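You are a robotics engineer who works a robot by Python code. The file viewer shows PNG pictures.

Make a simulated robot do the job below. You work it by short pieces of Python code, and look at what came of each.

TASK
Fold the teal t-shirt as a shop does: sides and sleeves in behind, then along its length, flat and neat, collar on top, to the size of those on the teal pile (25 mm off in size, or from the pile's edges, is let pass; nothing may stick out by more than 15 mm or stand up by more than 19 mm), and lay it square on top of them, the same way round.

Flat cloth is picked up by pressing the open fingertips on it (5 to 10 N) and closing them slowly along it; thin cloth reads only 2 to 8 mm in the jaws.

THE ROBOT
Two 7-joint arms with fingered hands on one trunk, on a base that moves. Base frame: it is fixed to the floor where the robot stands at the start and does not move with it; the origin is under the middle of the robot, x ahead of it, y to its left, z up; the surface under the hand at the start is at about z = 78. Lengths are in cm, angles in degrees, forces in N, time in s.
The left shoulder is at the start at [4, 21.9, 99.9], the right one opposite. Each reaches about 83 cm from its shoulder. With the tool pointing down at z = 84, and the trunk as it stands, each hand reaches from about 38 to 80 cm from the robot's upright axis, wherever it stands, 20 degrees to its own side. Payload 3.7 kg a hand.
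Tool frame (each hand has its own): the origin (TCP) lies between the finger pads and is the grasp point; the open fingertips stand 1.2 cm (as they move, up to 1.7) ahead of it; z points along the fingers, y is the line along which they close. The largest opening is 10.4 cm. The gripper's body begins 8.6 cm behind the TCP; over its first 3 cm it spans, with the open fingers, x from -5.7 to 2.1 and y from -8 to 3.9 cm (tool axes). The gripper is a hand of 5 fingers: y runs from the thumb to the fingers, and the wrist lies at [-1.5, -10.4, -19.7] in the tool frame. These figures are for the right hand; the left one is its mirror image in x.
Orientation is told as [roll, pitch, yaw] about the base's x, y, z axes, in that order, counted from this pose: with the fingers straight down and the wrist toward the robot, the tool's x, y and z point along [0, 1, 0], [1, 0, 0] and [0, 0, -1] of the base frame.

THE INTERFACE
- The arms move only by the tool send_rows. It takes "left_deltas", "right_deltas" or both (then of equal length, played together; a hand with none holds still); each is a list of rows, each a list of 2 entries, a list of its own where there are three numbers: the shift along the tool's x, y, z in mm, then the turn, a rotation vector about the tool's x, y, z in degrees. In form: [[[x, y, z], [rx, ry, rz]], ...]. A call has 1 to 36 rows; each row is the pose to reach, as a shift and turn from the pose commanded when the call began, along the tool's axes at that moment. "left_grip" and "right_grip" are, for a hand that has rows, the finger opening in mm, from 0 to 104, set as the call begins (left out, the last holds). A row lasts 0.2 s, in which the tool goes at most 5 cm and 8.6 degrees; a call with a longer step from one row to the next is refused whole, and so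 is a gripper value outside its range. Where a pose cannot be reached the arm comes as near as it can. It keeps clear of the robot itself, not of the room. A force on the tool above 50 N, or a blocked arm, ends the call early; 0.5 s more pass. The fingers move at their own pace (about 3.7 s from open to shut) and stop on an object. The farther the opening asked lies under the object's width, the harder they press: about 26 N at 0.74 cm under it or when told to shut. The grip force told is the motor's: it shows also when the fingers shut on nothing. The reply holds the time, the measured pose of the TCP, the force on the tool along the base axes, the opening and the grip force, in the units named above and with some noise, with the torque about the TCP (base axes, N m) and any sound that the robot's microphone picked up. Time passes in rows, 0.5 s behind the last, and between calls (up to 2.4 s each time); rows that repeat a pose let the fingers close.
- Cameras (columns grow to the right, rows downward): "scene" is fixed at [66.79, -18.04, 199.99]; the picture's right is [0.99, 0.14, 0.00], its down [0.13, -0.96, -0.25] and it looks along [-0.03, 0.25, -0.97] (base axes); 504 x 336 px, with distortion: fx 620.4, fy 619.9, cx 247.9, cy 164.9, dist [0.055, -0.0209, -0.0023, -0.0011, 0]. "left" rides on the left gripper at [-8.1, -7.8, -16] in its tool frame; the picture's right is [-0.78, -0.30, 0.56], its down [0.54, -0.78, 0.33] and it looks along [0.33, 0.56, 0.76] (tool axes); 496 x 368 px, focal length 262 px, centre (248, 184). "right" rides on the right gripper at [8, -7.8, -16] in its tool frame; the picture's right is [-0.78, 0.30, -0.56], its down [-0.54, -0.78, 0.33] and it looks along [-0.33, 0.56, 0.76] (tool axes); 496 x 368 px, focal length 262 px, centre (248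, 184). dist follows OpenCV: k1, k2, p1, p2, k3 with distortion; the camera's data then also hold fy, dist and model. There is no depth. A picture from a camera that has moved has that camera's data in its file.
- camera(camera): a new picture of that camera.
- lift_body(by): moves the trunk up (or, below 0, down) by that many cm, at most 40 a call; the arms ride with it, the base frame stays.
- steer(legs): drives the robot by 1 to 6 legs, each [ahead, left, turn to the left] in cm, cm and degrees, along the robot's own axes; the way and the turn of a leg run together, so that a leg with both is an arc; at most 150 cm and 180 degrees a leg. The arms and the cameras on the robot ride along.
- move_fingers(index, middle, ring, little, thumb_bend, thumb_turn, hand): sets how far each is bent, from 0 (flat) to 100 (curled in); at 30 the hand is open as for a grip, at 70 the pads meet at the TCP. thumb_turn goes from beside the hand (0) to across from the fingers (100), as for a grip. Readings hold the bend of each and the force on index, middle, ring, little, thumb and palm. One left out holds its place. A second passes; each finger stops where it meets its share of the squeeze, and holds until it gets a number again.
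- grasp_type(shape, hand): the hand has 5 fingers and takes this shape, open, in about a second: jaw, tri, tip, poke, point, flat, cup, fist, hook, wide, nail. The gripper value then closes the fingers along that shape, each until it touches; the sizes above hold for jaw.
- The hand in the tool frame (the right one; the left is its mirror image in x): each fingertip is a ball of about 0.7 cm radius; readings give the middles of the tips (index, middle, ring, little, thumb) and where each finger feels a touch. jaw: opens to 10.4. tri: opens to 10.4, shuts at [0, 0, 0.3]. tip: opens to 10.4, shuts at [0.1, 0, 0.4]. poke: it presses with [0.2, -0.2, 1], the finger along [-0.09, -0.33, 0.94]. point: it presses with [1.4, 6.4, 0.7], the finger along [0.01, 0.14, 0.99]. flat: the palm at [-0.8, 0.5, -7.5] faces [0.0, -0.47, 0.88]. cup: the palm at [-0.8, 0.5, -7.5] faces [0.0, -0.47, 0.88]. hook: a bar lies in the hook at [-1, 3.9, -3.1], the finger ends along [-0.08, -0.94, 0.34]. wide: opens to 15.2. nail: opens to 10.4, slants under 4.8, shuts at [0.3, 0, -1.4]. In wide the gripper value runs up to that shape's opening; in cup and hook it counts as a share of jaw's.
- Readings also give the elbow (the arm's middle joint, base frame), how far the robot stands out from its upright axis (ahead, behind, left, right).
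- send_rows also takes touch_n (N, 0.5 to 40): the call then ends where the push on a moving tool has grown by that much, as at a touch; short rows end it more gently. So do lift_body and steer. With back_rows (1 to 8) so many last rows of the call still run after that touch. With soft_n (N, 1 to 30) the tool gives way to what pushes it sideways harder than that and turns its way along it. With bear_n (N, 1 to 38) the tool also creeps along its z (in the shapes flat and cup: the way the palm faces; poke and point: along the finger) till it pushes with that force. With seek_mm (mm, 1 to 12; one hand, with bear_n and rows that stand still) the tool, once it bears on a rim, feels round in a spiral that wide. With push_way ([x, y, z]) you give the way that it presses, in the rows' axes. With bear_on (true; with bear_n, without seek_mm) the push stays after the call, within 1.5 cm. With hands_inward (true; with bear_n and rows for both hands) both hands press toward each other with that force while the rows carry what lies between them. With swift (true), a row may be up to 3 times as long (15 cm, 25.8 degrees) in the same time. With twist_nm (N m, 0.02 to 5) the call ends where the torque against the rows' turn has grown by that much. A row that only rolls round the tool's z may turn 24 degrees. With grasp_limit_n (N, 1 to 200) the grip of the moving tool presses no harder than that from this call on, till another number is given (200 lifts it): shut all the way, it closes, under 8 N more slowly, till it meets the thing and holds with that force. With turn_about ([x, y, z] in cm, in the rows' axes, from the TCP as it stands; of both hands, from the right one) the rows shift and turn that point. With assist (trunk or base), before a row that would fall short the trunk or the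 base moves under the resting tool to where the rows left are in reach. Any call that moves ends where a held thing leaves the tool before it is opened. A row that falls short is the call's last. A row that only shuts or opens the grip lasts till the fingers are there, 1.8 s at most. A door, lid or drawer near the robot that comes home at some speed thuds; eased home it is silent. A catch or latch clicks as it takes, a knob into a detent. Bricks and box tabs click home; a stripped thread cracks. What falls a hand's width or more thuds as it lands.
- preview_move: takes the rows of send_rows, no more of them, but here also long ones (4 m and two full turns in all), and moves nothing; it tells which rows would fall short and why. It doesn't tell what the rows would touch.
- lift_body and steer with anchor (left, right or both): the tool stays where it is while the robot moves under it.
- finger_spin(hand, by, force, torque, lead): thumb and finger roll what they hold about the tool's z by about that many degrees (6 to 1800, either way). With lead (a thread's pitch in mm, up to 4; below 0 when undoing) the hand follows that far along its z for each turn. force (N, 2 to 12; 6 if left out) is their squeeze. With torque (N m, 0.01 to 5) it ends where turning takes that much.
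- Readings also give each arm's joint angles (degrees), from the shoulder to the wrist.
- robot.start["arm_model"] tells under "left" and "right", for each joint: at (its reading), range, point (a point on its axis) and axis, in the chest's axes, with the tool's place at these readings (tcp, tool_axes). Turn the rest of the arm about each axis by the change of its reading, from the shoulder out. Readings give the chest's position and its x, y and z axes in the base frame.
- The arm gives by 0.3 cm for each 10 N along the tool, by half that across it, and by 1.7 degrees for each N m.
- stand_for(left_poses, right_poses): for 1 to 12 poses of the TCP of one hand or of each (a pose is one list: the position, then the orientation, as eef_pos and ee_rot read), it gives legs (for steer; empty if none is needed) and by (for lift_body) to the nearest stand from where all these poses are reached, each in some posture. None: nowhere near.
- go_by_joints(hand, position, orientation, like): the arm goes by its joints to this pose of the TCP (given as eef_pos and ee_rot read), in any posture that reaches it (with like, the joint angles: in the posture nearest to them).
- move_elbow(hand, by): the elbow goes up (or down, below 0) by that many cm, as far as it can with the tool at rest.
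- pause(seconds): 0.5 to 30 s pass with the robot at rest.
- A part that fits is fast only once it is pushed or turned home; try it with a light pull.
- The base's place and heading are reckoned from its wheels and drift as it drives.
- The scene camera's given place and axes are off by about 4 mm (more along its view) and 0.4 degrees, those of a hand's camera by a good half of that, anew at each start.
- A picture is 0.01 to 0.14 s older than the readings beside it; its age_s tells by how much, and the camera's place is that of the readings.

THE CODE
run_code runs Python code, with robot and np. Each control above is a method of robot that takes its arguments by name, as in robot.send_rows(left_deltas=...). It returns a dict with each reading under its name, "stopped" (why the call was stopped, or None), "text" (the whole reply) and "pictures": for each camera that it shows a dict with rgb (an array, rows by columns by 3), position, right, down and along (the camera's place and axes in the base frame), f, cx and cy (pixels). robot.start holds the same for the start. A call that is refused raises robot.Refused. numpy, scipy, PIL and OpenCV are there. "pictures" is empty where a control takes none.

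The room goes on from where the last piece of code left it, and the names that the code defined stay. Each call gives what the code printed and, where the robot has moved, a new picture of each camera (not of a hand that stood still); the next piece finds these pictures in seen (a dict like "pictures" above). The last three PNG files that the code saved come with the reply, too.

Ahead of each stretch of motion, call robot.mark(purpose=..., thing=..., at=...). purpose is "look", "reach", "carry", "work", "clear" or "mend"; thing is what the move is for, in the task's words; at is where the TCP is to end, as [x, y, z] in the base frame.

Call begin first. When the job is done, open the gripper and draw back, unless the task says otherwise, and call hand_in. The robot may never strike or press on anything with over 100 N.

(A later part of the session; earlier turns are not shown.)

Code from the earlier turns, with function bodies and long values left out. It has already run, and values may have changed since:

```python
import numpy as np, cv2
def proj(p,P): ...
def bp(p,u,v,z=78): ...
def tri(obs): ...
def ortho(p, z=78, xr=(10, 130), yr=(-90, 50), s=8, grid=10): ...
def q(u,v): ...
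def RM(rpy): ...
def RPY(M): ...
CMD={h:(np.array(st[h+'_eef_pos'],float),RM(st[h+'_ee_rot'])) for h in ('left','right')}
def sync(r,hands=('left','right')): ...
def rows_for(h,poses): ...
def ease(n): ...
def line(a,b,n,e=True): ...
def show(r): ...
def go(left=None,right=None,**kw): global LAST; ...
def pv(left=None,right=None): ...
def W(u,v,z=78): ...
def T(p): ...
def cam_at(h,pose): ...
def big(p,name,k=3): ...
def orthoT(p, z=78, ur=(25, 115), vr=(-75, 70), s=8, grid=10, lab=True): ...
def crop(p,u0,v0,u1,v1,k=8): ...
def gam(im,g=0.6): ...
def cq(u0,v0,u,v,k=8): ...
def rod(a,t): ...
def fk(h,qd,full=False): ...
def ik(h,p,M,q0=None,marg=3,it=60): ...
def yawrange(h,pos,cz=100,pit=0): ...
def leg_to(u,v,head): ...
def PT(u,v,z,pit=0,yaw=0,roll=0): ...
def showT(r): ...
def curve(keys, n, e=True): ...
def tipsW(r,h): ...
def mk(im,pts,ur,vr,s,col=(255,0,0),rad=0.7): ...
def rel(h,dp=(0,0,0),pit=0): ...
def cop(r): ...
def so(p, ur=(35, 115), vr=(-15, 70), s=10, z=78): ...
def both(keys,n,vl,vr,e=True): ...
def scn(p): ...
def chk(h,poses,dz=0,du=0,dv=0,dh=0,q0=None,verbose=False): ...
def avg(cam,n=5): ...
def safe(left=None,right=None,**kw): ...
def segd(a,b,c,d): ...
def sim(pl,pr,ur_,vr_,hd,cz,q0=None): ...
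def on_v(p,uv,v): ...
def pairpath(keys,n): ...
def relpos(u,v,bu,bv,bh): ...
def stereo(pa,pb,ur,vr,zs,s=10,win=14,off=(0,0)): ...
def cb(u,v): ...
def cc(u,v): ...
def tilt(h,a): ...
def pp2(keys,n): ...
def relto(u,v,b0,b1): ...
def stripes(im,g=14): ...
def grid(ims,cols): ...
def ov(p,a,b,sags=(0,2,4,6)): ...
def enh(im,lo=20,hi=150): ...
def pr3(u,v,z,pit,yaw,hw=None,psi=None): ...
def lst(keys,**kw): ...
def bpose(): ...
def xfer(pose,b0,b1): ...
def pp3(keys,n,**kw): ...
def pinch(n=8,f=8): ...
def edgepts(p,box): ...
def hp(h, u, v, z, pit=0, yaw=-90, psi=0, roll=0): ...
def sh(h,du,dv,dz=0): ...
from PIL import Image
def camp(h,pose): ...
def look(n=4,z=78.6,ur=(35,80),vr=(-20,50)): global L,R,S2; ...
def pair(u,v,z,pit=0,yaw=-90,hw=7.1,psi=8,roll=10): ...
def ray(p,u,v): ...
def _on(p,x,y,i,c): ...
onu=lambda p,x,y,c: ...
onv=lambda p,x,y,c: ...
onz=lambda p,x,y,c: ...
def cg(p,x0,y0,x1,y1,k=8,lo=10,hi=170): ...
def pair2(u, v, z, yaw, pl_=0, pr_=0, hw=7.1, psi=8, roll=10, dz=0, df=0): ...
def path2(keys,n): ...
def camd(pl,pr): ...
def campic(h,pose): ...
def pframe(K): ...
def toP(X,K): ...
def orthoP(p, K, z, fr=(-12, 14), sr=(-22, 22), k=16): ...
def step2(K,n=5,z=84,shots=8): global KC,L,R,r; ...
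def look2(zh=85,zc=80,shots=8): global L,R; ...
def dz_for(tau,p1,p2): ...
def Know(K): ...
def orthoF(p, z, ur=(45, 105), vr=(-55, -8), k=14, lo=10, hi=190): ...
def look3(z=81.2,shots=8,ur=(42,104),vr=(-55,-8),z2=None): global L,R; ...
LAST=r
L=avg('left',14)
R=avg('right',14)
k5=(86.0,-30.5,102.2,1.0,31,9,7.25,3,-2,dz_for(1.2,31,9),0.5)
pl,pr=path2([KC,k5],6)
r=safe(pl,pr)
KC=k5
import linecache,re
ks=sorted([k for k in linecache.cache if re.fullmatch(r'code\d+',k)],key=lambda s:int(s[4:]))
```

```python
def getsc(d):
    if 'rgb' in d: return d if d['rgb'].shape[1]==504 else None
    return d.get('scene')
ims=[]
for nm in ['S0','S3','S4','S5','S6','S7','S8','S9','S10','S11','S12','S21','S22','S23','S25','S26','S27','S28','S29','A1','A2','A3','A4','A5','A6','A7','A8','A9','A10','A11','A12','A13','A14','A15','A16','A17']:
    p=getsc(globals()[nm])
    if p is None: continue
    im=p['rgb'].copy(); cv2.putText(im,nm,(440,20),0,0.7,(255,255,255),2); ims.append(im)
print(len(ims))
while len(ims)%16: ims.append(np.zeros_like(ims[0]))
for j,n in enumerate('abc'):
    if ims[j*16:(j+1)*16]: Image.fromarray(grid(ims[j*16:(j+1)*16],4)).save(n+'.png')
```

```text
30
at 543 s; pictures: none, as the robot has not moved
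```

View /workdir/runs/start0/a.png

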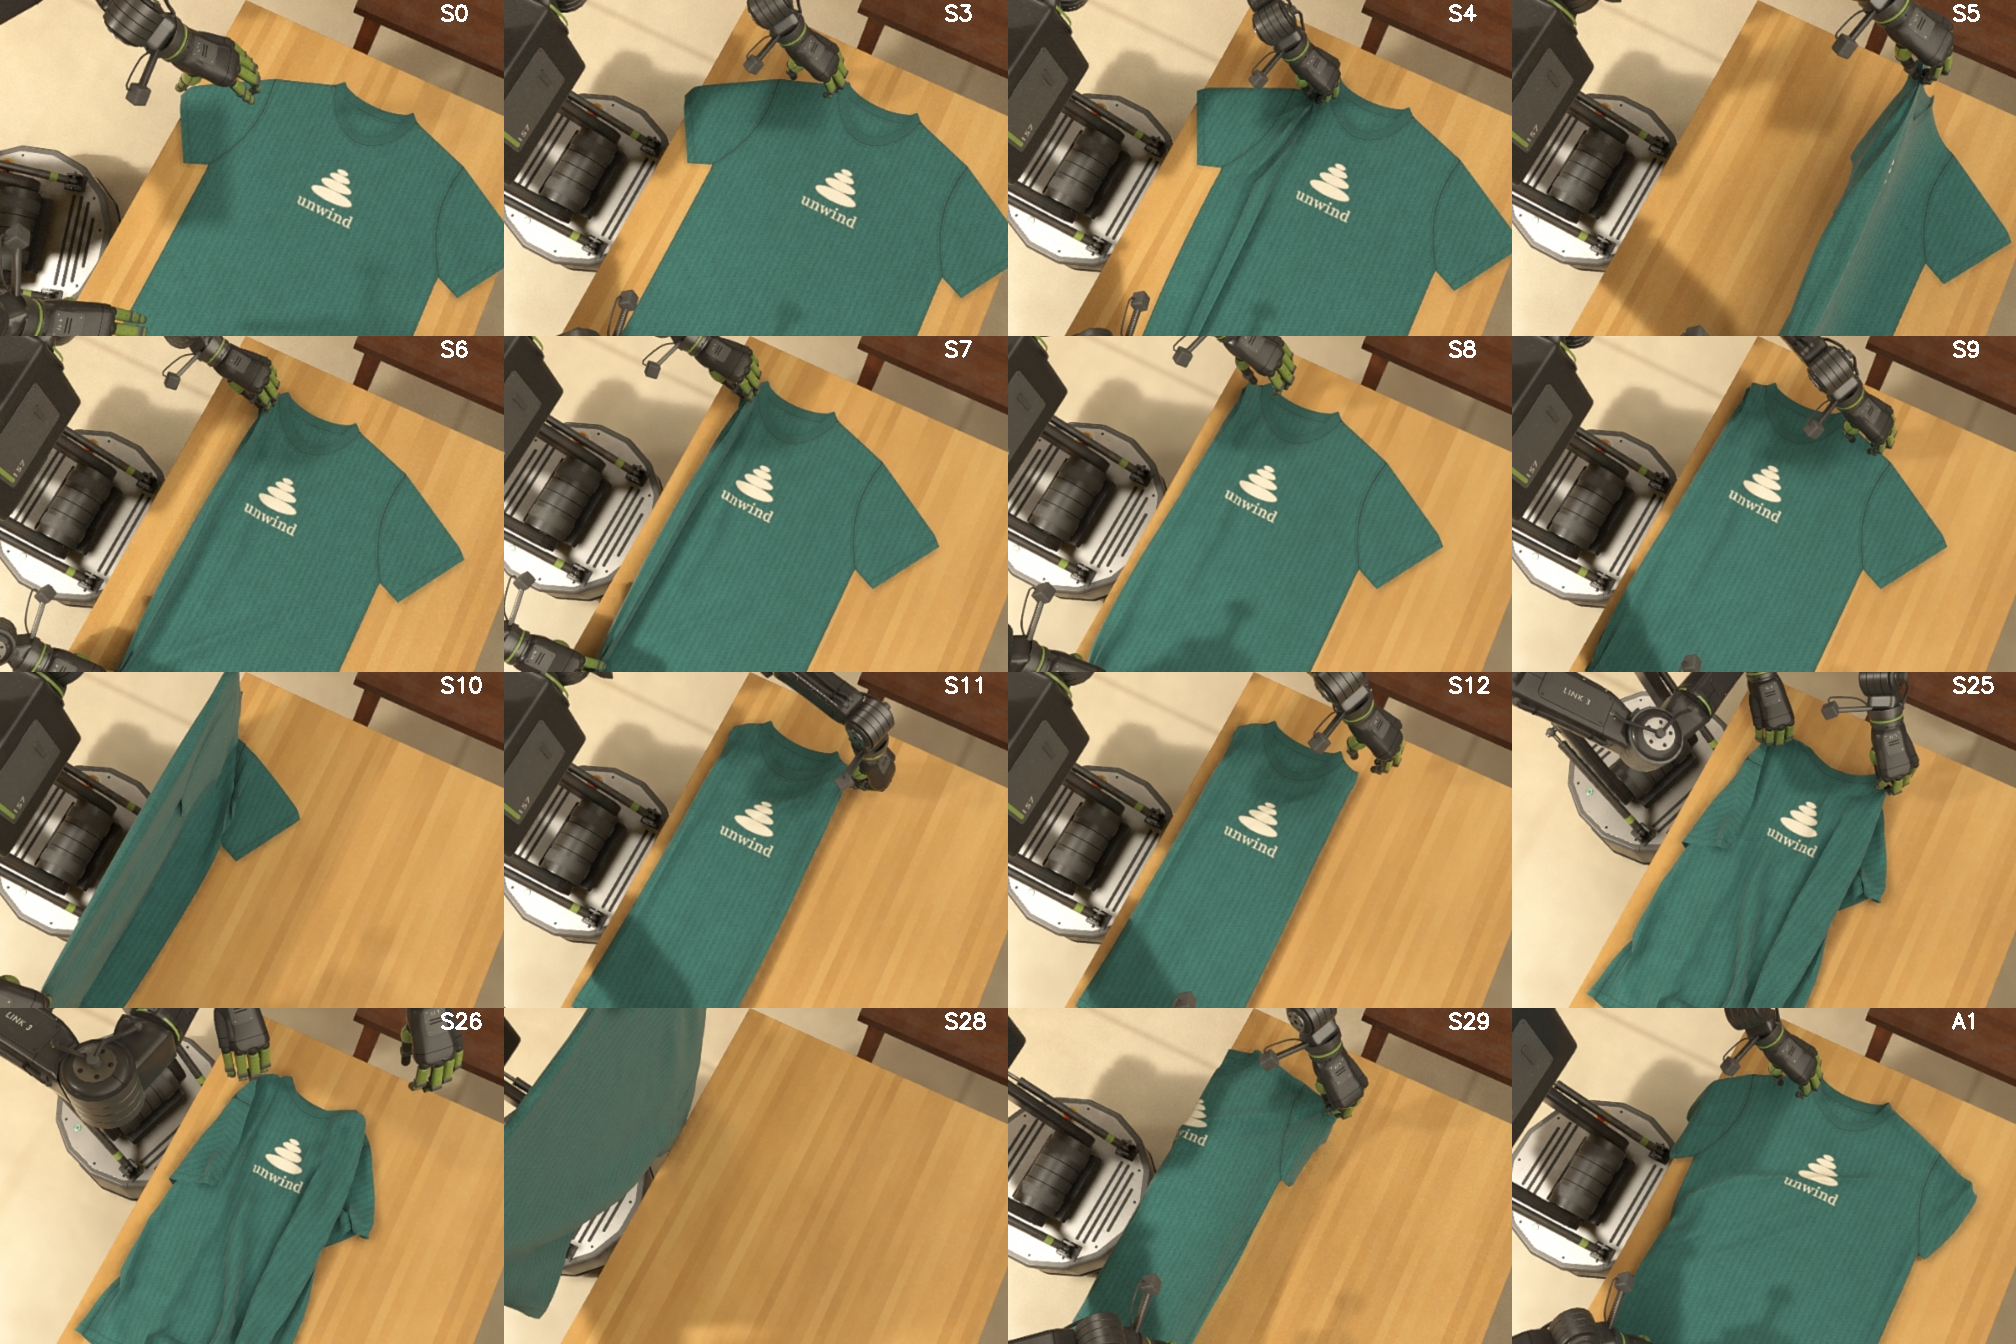

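View /workdir/runs/start0/b.png

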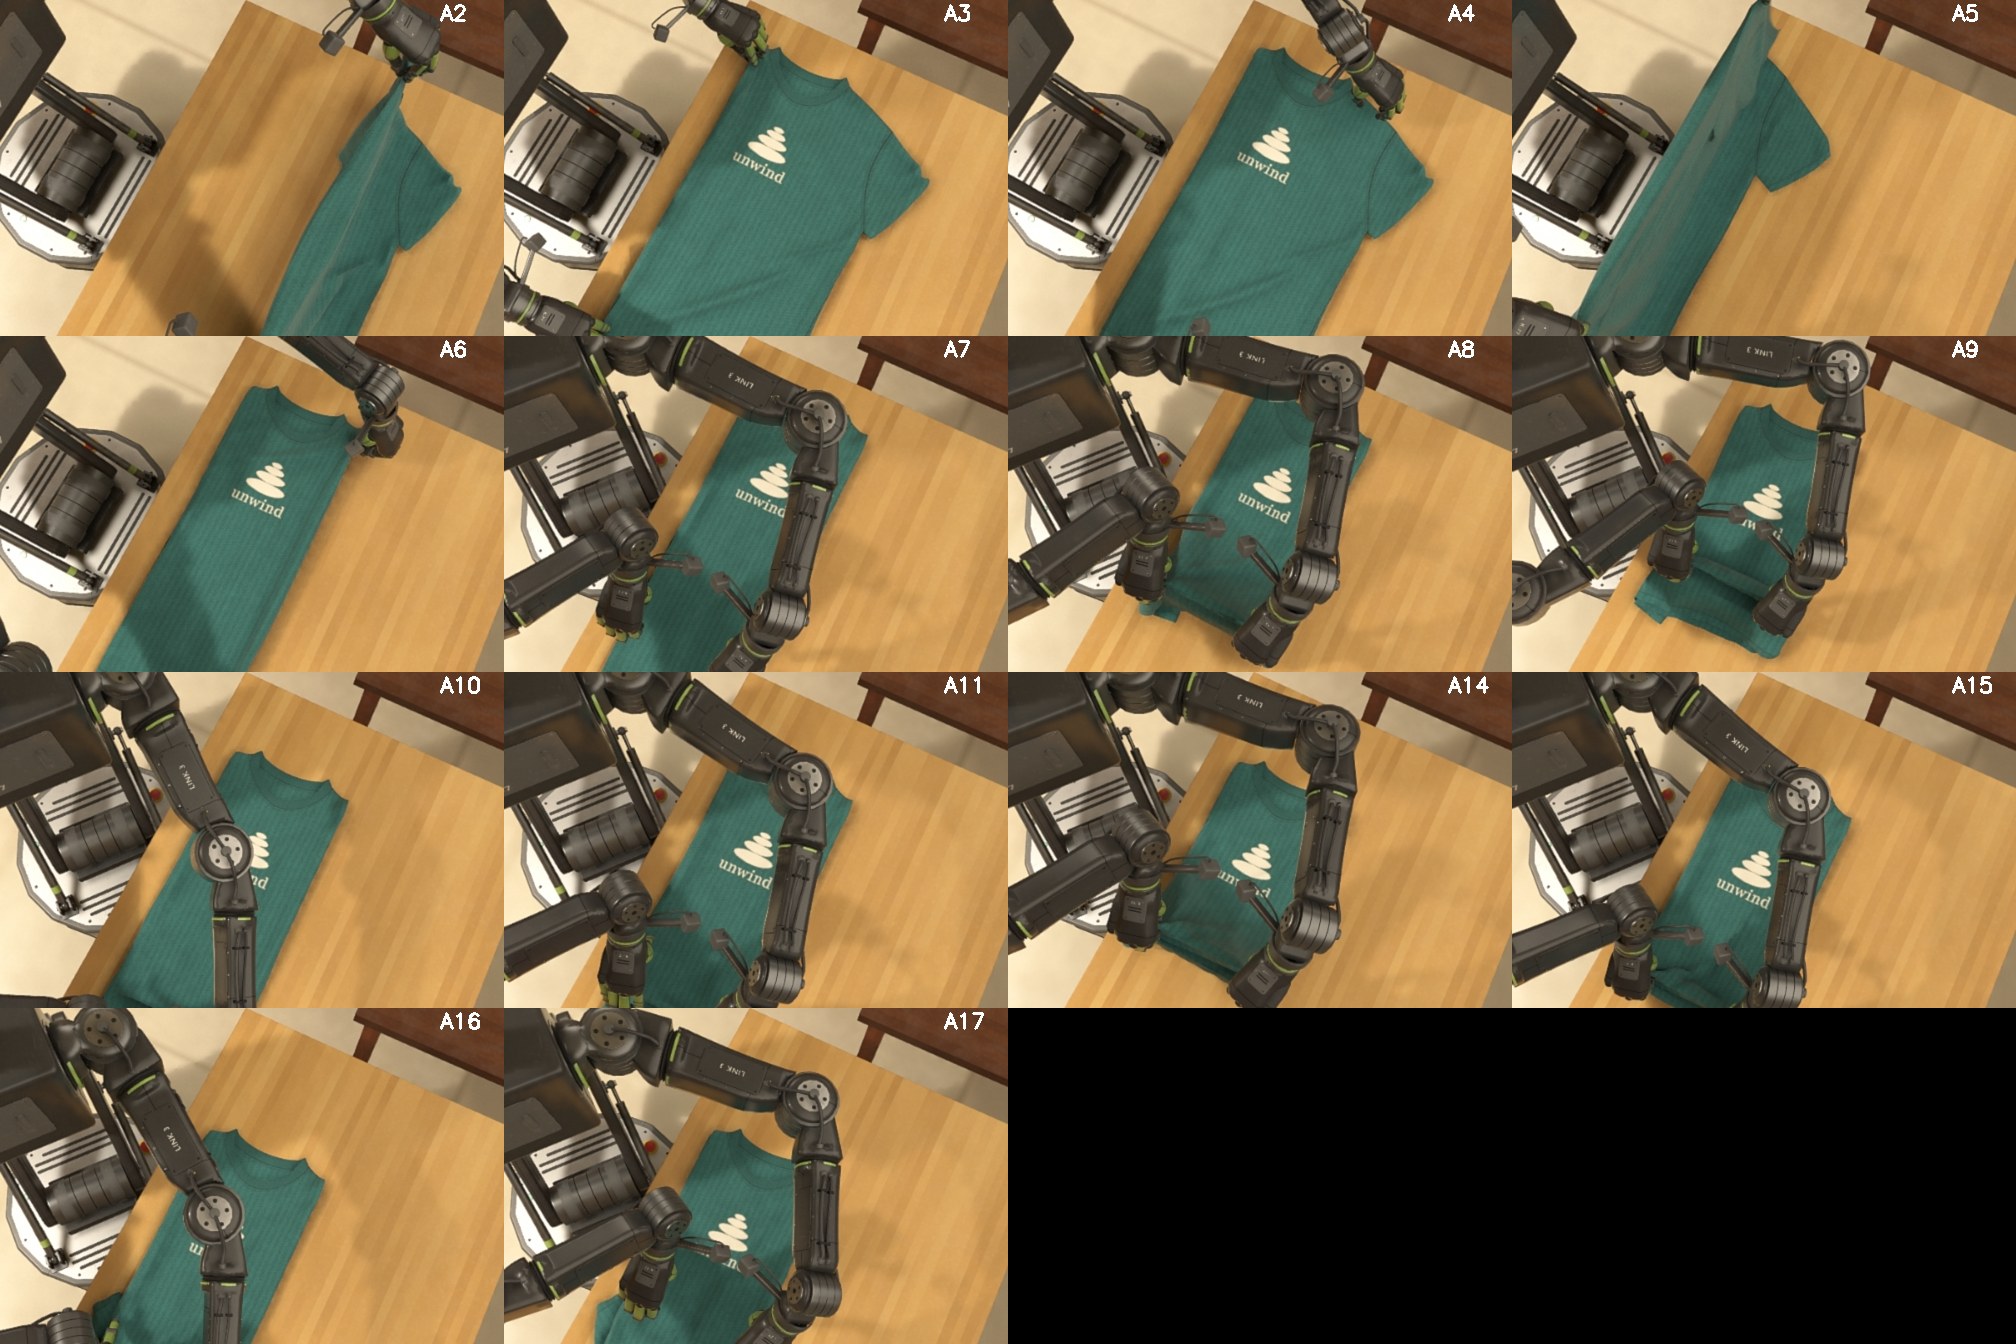

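```python
b=bpose(); cT=T(LAST['chest position'])
for cz in (100,104,108,112):
    out=[]
    for pt in (0,5,10,15,20):
        for u in (95.5,97):
            a,c=pair2(u,-30.4,84.8,1.0,pt,pt,7.2,8,10,0,0)
            o,qs,G=sim([a]*3,[c]*3,cT[0],cT[1],b[2],cz); out.append(f"{pt}/{u}:{o[-1,0]:.1f},{o[-1,1]:.1f}({qs['left'][3]:.0f},{qs['right'][3]:.0f})")
    print(cz,' '.join(out))
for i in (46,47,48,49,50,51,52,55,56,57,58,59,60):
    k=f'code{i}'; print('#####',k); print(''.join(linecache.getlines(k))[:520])
```

```text
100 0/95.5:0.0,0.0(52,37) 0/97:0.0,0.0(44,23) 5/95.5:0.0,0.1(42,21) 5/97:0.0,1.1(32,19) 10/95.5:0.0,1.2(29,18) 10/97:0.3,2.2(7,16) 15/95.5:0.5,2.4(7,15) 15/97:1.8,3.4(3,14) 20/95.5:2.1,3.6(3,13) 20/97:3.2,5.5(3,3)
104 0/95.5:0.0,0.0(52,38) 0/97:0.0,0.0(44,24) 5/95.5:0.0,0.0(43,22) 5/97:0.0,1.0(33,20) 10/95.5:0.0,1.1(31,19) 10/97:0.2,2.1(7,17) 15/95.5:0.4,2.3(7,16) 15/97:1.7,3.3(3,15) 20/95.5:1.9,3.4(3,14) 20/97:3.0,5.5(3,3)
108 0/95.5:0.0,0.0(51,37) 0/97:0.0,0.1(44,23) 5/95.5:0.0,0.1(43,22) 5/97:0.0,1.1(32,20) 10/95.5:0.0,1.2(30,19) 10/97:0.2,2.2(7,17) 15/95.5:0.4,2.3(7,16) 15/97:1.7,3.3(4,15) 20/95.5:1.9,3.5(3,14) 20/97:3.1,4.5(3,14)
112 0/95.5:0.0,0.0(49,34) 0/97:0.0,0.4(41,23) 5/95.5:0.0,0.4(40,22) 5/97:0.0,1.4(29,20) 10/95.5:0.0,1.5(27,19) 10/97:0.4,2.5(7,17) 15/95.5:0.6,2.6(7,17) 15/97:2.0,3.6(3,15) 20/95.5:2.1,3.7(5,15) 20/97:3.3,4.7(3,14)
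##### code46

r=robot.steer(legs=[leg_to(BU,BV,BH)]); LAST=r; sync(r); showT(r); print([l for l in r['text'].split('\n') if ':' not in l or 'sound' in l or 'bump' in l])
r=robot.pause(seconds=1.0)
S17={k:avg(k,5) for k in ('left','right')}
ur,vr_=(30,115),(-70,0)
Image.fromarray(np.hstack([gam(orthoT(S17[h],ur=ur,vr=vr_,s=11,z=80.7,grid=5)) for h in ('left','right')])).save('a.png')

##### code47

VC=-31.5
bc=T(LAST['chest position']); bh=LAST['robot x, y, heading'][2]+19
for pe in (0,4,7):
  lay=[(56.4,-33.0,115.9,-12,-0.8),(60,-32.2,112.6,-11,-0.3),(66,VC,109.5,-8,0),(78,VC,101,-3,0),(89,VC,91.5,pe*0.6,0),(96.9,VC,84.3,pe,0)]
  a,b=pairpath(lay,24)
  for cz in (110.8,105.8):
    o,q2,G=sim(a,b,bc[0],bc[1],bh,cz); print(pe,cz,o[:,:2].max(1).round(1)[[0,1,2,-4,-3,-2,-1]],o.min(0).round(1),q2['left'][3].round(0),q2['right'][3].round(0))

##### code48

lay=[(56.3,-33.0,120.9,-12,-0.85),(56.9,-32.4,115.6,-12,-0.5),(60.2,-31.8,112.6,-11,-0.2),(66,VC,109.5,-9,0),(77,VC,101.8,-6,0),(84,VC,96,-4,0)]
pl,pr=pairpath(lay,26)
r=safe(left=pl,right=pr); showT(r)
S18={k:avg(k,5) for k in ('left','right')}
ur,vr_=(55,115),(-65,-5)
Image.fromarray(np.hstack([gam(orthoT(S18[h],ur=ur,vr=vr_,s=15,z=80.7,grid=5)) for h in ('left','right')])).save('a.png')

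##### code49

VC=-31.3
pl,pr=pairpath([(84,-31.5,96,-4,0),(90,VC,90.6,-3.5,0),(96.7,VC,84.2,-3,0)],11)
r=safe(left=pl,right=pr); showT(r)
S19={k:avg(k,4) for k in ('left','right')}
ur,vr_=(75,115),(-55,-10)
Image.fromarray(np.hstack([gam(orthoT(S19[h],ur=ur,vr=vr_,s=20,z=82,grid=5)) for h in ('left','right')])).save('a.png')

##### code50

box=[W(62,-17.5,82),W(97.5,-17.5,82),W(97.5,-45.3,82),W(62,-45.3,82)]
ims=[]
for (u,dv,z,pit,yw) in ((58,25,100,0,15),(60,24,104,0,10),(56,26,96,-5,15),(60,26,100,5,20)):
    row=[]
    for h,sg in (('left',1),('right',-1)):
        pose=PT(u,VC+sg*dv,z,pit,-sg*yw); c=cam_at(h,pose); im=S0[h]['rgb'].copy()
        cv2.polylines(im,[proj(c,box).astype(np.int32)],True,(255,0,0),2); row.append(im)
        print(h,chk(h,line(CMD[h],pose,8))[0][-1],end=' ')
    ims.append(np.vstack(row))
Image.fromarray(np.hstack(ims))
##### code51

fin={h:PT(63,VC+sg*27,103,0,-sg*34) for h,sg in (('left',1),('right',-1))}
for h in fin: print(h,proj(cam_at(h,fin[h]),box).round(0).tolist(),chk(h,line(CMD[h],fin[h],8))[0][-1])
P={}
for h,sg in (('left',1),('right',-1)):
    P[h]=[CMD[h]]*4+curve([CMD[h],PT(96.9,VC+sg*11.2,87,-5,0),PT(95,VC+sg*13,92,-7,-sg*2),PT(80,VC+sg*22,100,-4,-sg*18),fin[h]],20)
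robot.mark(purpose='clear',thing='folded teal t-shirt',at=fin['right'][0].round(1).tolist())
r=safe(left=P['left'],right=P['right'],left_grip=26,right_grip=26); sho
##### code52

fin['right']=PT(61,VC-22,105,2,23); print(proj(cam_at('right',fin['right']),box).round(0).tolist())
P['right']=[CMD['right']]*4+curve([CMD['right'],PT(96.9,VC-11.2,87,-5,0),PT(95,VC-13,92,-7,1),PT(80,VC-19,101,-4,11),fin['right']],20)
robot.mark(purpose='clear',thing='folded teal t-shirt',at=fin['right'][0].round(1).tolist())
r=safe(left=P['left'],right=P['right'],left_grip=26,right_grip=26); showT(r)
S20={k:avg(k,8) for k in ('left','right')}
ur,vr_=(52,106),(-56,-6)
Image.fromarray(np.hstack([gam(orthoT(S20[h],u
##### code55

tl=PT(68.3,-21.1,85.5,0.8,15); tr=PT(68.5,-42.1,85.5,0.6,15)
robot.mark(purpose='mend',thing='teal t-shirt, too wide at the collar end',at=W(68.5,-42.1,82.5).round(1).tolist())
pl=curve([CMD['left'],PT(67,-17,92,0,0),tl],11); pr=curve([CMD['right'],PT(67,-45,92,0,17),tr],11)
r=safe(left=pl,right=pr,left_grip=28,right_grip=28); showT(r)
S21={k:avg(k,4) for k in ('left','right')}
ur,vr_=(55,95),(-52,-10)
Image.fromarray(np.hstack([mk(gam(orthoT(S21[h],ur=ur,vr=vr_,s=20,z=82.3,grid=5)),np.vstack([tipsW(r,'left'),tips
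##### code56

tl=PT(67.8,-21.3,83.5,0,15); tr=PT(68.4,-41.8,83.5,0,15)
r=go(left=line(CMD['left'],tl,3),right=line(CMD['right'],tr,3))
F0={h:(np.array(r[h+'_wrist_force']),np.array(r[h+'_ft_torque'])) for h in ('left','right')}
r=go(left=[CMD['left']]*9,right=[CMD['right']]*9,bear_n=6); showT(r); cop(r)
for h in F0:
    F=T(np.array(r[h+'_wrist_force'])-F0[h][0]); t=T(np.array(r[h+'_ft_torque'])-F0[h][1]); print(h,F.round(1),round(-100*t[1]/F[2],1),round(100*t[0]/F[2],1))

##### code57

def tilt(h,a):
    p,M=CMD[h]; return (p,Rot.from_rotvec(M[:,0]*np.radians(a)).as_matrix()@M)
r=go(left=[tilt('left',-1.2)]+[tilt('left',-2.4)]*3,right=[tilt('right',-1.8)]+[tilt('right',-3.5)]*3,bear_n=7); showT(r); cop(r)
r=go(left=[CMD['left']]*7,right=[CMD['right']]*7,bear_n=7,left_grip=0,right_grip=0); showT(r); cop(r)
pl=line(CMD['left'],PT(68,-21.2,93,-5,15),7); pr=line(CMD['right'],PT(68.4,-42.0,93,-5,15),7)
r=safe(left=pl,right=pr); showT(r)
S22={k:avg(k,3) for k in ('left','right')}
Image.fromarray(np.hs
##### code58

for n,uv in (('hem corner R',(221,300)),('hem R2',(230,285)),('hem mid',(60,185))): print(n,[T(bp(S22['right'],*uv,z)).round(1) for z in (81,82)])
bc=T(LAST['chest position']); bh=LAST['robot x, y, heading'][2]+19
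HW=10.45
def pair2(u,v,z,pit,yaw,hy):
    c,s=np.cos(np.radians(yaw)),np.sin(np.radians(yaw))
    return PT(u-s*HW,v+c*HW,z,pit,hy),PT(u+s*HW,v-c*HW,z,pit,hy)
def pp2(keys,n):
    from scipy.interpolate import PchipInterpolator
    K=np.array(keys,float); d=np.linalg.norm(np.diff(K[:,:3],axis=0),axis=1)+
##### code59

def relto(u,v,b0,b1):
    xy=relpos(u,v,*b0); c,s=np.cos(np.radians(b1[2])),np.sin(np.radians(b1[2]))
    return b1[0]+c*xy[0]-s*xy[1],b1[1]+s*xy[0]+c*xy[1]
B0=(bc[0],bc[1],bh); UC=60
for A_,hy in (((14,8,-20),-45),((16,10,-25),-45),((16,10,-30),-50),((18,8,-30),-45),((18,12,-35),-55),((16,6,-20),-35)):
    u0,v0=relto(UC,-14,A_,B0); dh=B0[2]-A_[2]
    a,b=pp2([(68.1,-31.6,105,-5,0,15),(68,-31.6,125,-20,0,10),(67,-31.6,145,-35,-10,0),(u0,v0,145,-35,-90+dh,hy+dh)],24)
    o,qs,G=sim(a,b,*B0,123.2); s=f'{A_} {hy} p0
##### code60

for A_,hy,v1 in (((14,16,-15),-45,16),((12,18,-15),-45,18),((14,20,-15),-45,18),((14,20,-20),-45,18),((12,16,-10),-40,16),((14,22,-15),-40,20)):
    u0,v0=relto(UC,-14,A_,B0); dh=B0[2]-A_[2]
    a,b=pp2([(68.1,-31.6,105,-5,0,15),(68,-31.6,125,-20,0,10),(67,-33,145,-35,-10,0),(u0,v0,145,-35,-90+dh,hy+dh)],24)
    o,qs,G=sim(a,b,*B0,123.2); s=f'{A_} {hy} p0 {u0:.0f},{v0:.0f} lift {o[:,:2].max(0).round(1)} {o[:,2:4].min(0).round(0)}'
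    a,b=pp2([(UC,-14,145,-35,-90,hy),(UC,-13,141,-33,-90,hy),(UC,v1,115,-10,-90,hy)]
at 543 s; pictures: none, as the robot has not moved
```

```python
robot.mark(purpose="carry",thing="teal t-shirt, laying it on the teal pile",at=W(96,-23.2,85).round(1).tolist())
k6=(91.0,-30.5,97.6,1.0,18,2,7.25,5,4,dz_for(0.5,18,2),0.3)
pl,pr=path2([KC,k6],8); print(min(camd(pl,pr))); r=safe(pl,pr); KC=k6
r=robot.lift_body(by=-5); LAST=r; sync(r); KC=Know(KC); print(np.round(KC,2))
k7=(94.3,-30.4,89.3,1.0,11,-2,7.25,6.5,7.5,0,0.4)
k8=(96.2,-30.35,86.0,1.0,7,-4,7.25,7,8.5,0,0.5)
pl,pr=path2([KC,k7,k8],10); print(min(camd(pl,pr))); r=safe(pl,pr); showT(r); KC=k8
look3(z=82.7,ur=(72,106),shots=8)
L44,R44=L,R
```

```text
5.9
[ 91.02 -30.54  92.72  -0.24  18.     2.     7.24   5.     4.     0.13
   0.  ]
5.7
t 549.6 stopped None
left [ 96.35 -23.07  85.98] [-9.1  6.  -5.7] F [-0.4  0.6 -0.4] gap 0.0 gf 26.2 ff [0.0, 0.0, 0.1, 0.1, 0.0, 0.0] q [87.0, 6.1, -97.1, 29.8, 89.2, -51.8, 27.9] elb [ 61.  -6. 109.]
right [ 96.13 -37.63  85.9 ] [ 7.8 -5.2  8.2] F [0.2 1.2 0.4] gap 0.0 gf 25.7 ff [0.1, 0.1, 0.0, 0.1, 0.0, 0.0] q [83.1, 10.6, -90.0, 41.3, -103.0, 41.8, -154.8] elb [ 57. -55. 108.]
base [ 24.1 -26.7] -4.2 chest [ 24.5 -26.3 111.4] out [77.0, 37.0, 30.0, 32.0]
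at 551 s; pictures: scene, right, left, a.png, b.png
```

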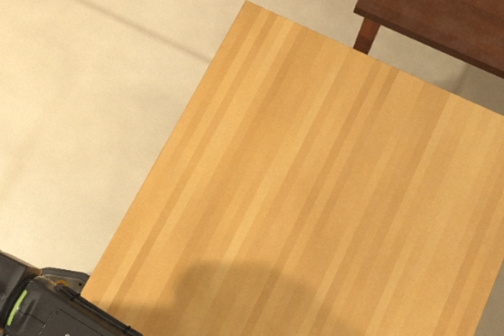

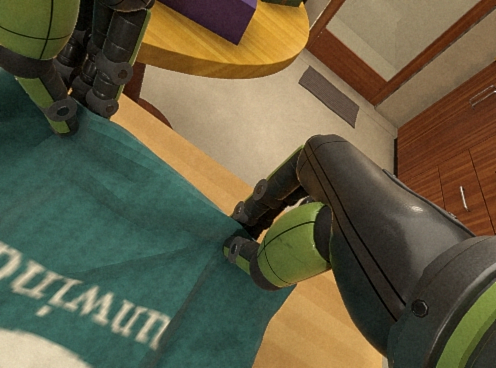

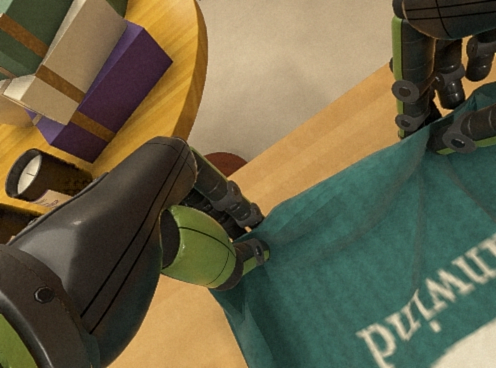

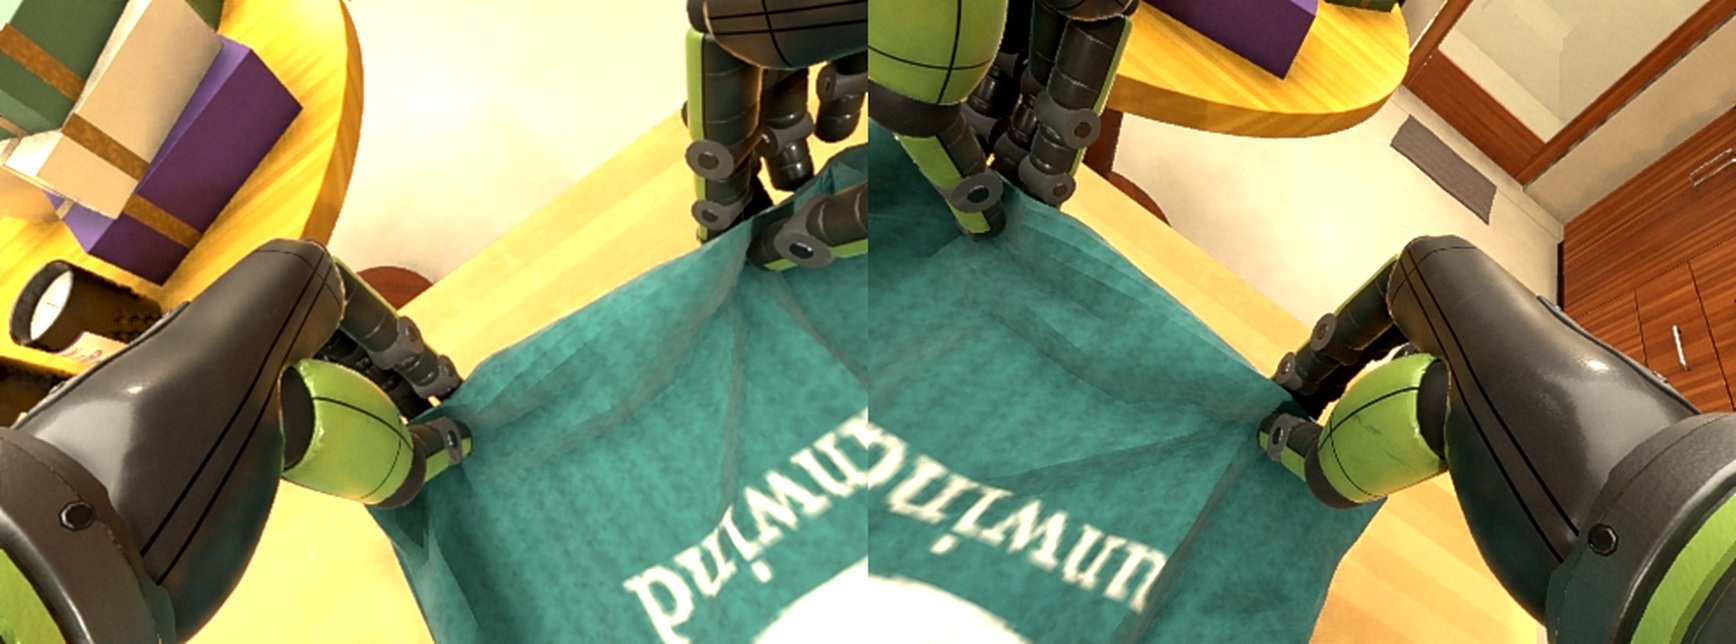

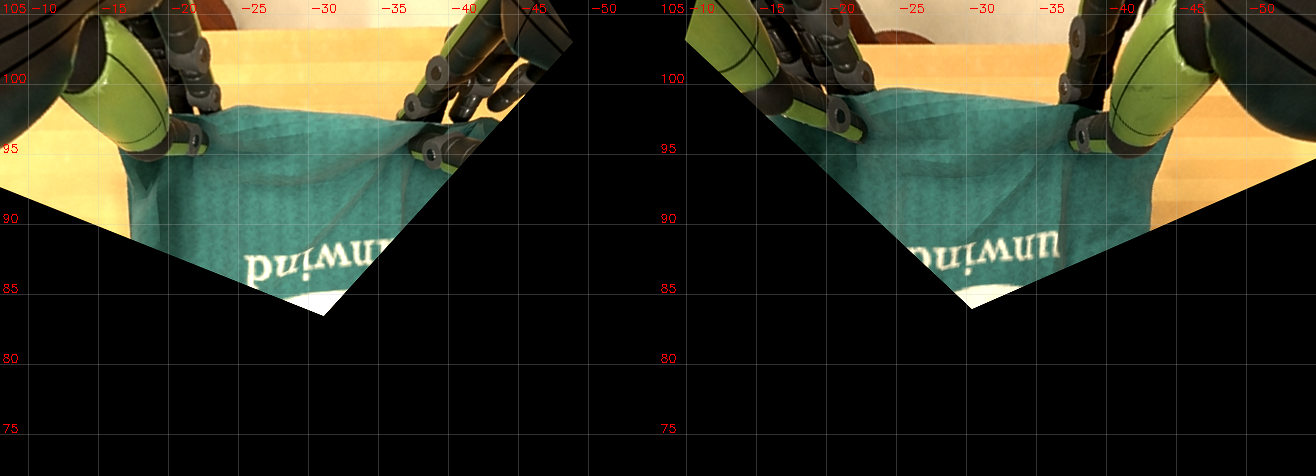

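```python
k9=(95.8,-30.35,84.7,1.0,7,-4,7.25,7,8.5,0,0.7)
pl,pr=path2([KC,k9],3); r=safe(pl,pr); KC=k9
fin={'left':PT(63,-4.0,103,0,-34),'right':PT(61,-52.8,105,2,23)}
P={}
a,c=pair2(95.8,-30.35,88.0,1.0,4,-5,7.9,7,9); a2,c2=pair2(93.5,-30.35,93,1.0,-2,-6,10.5,6,7)
P['left']=[CMD['left']]*5+curve([CMD['left'],a,a2,PT(80,-10,100,-4,-18),fin['left']],22)
P['right']=[CMD['right']]*5+curve([CMD['right'],c,c2,PT(80,-48.5,101,-4,11),fin['right']],22)
print(min(camd(P['left'],P['right'])))
robot.mark(purpose='clear',thing='folded teal t-shirt',at=fin['right'][0].round(1).tolist())
r=safe(left=P['left'],right=P['right'],left_grip=30,right_grip=30); showT(r)
look3(z=82.5,ur=(52,104),shots=12)
L45,R45=L,R
```

```text
6.9
t 559.9 stopped None
left [ 62.95  -4.08 102.82] [ -0.1   0.  -33.9] F [ 0.3  0.5 -0.2] gap 3.0 gf 0.1 ff [0.0, 0.1, 0.1, 0.0, 0.0, 0.0] q [124.2, 80.7, -100.4, 131.5, 95.3, -69.5, 24.1] elb [ 38.  26. 115.]
right [ 61.01 -52.97 104.82] [-0.2  1.7 23.2] F [ 0.6  1.  -0.1] gap 3.0 gf 0.0 ff [0.0, 0.0, 0.1, 0.0, 0.1, 0.0] q [110.9, 73.8, -83.2, 126.9, -85.5, 76.4, -151.3] elb [ 34. -79. 115.]
base [ 24.1 -26.7] -4.2 chest [ 24.1 -26.3 111.3] out [45.0, 37.0, 60.0, 58.0]
at 560 s; pictures: scene, right, left, a.png, b.png
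```

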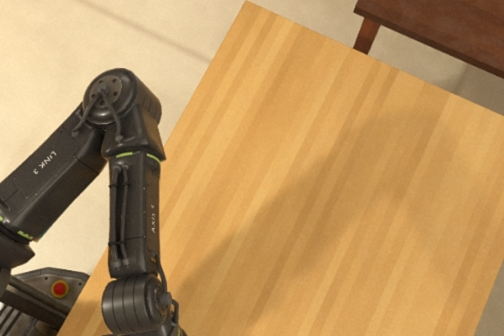

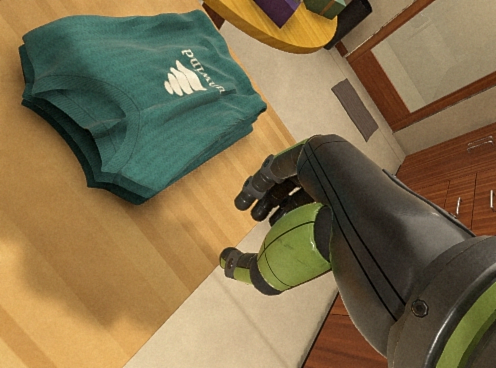

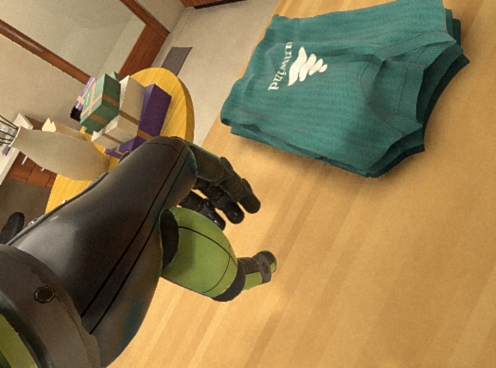

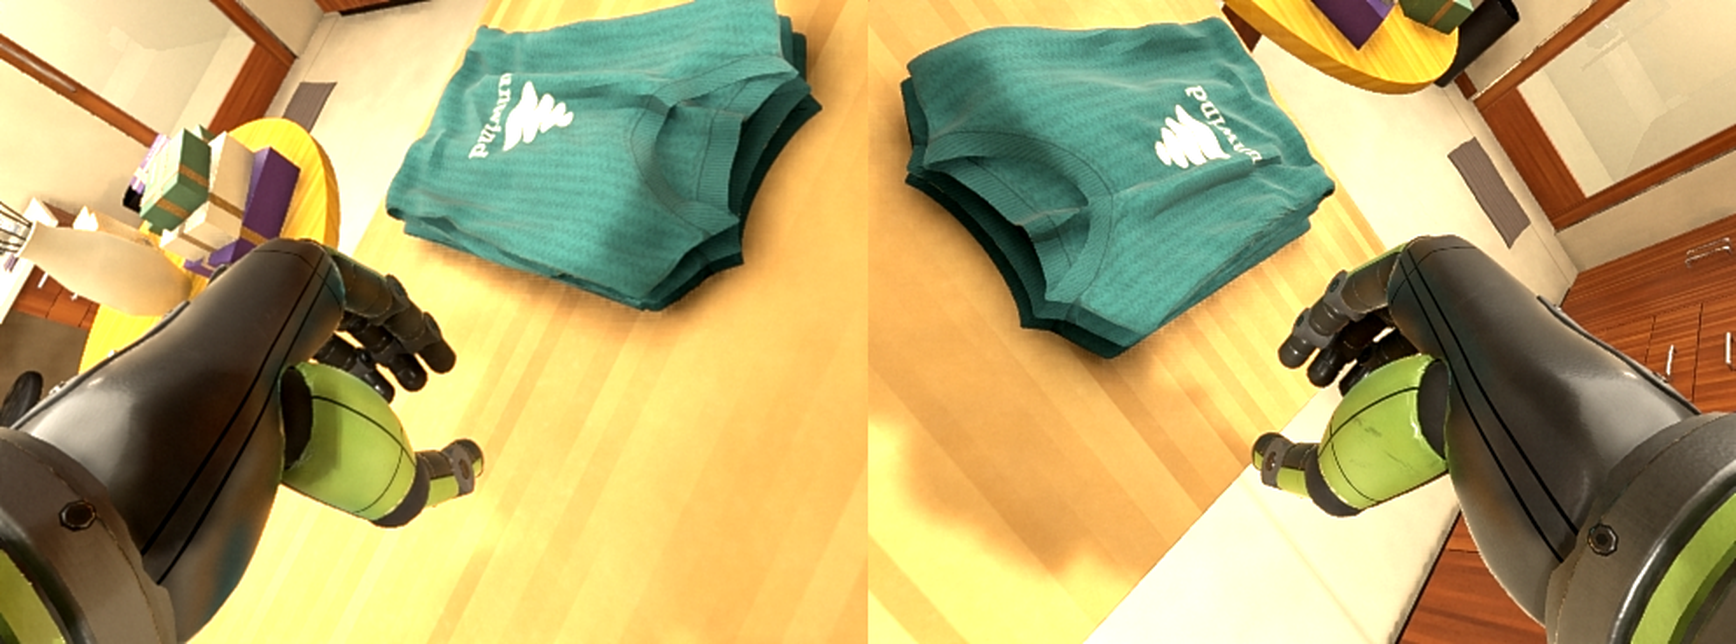

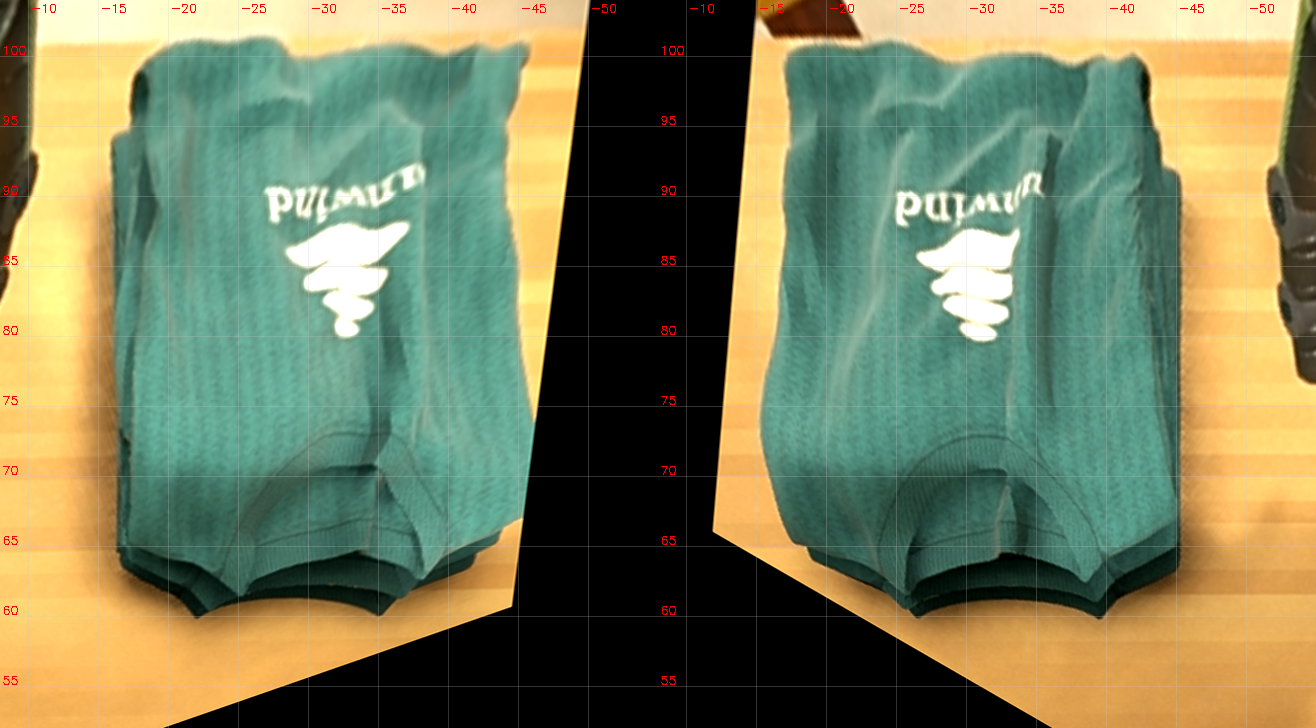

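```python
L=avg('left',24); R=avg('right',24); L45,R45=L,R
Image.fromarray(cg(L,210,0,480,190,6,8,150)).save('a.png')
Image.fromarray(cg(R,10,0,280,215,6,8,150)).save('b.png')
print(T(L['position']),T(R['position']))
```

```text
[ 52.02199246  -6.41266716 118.8       ] [ 51.03410392 -48.29616482 120.94      ]
at 560 s; pictures: a.png, b.png
```

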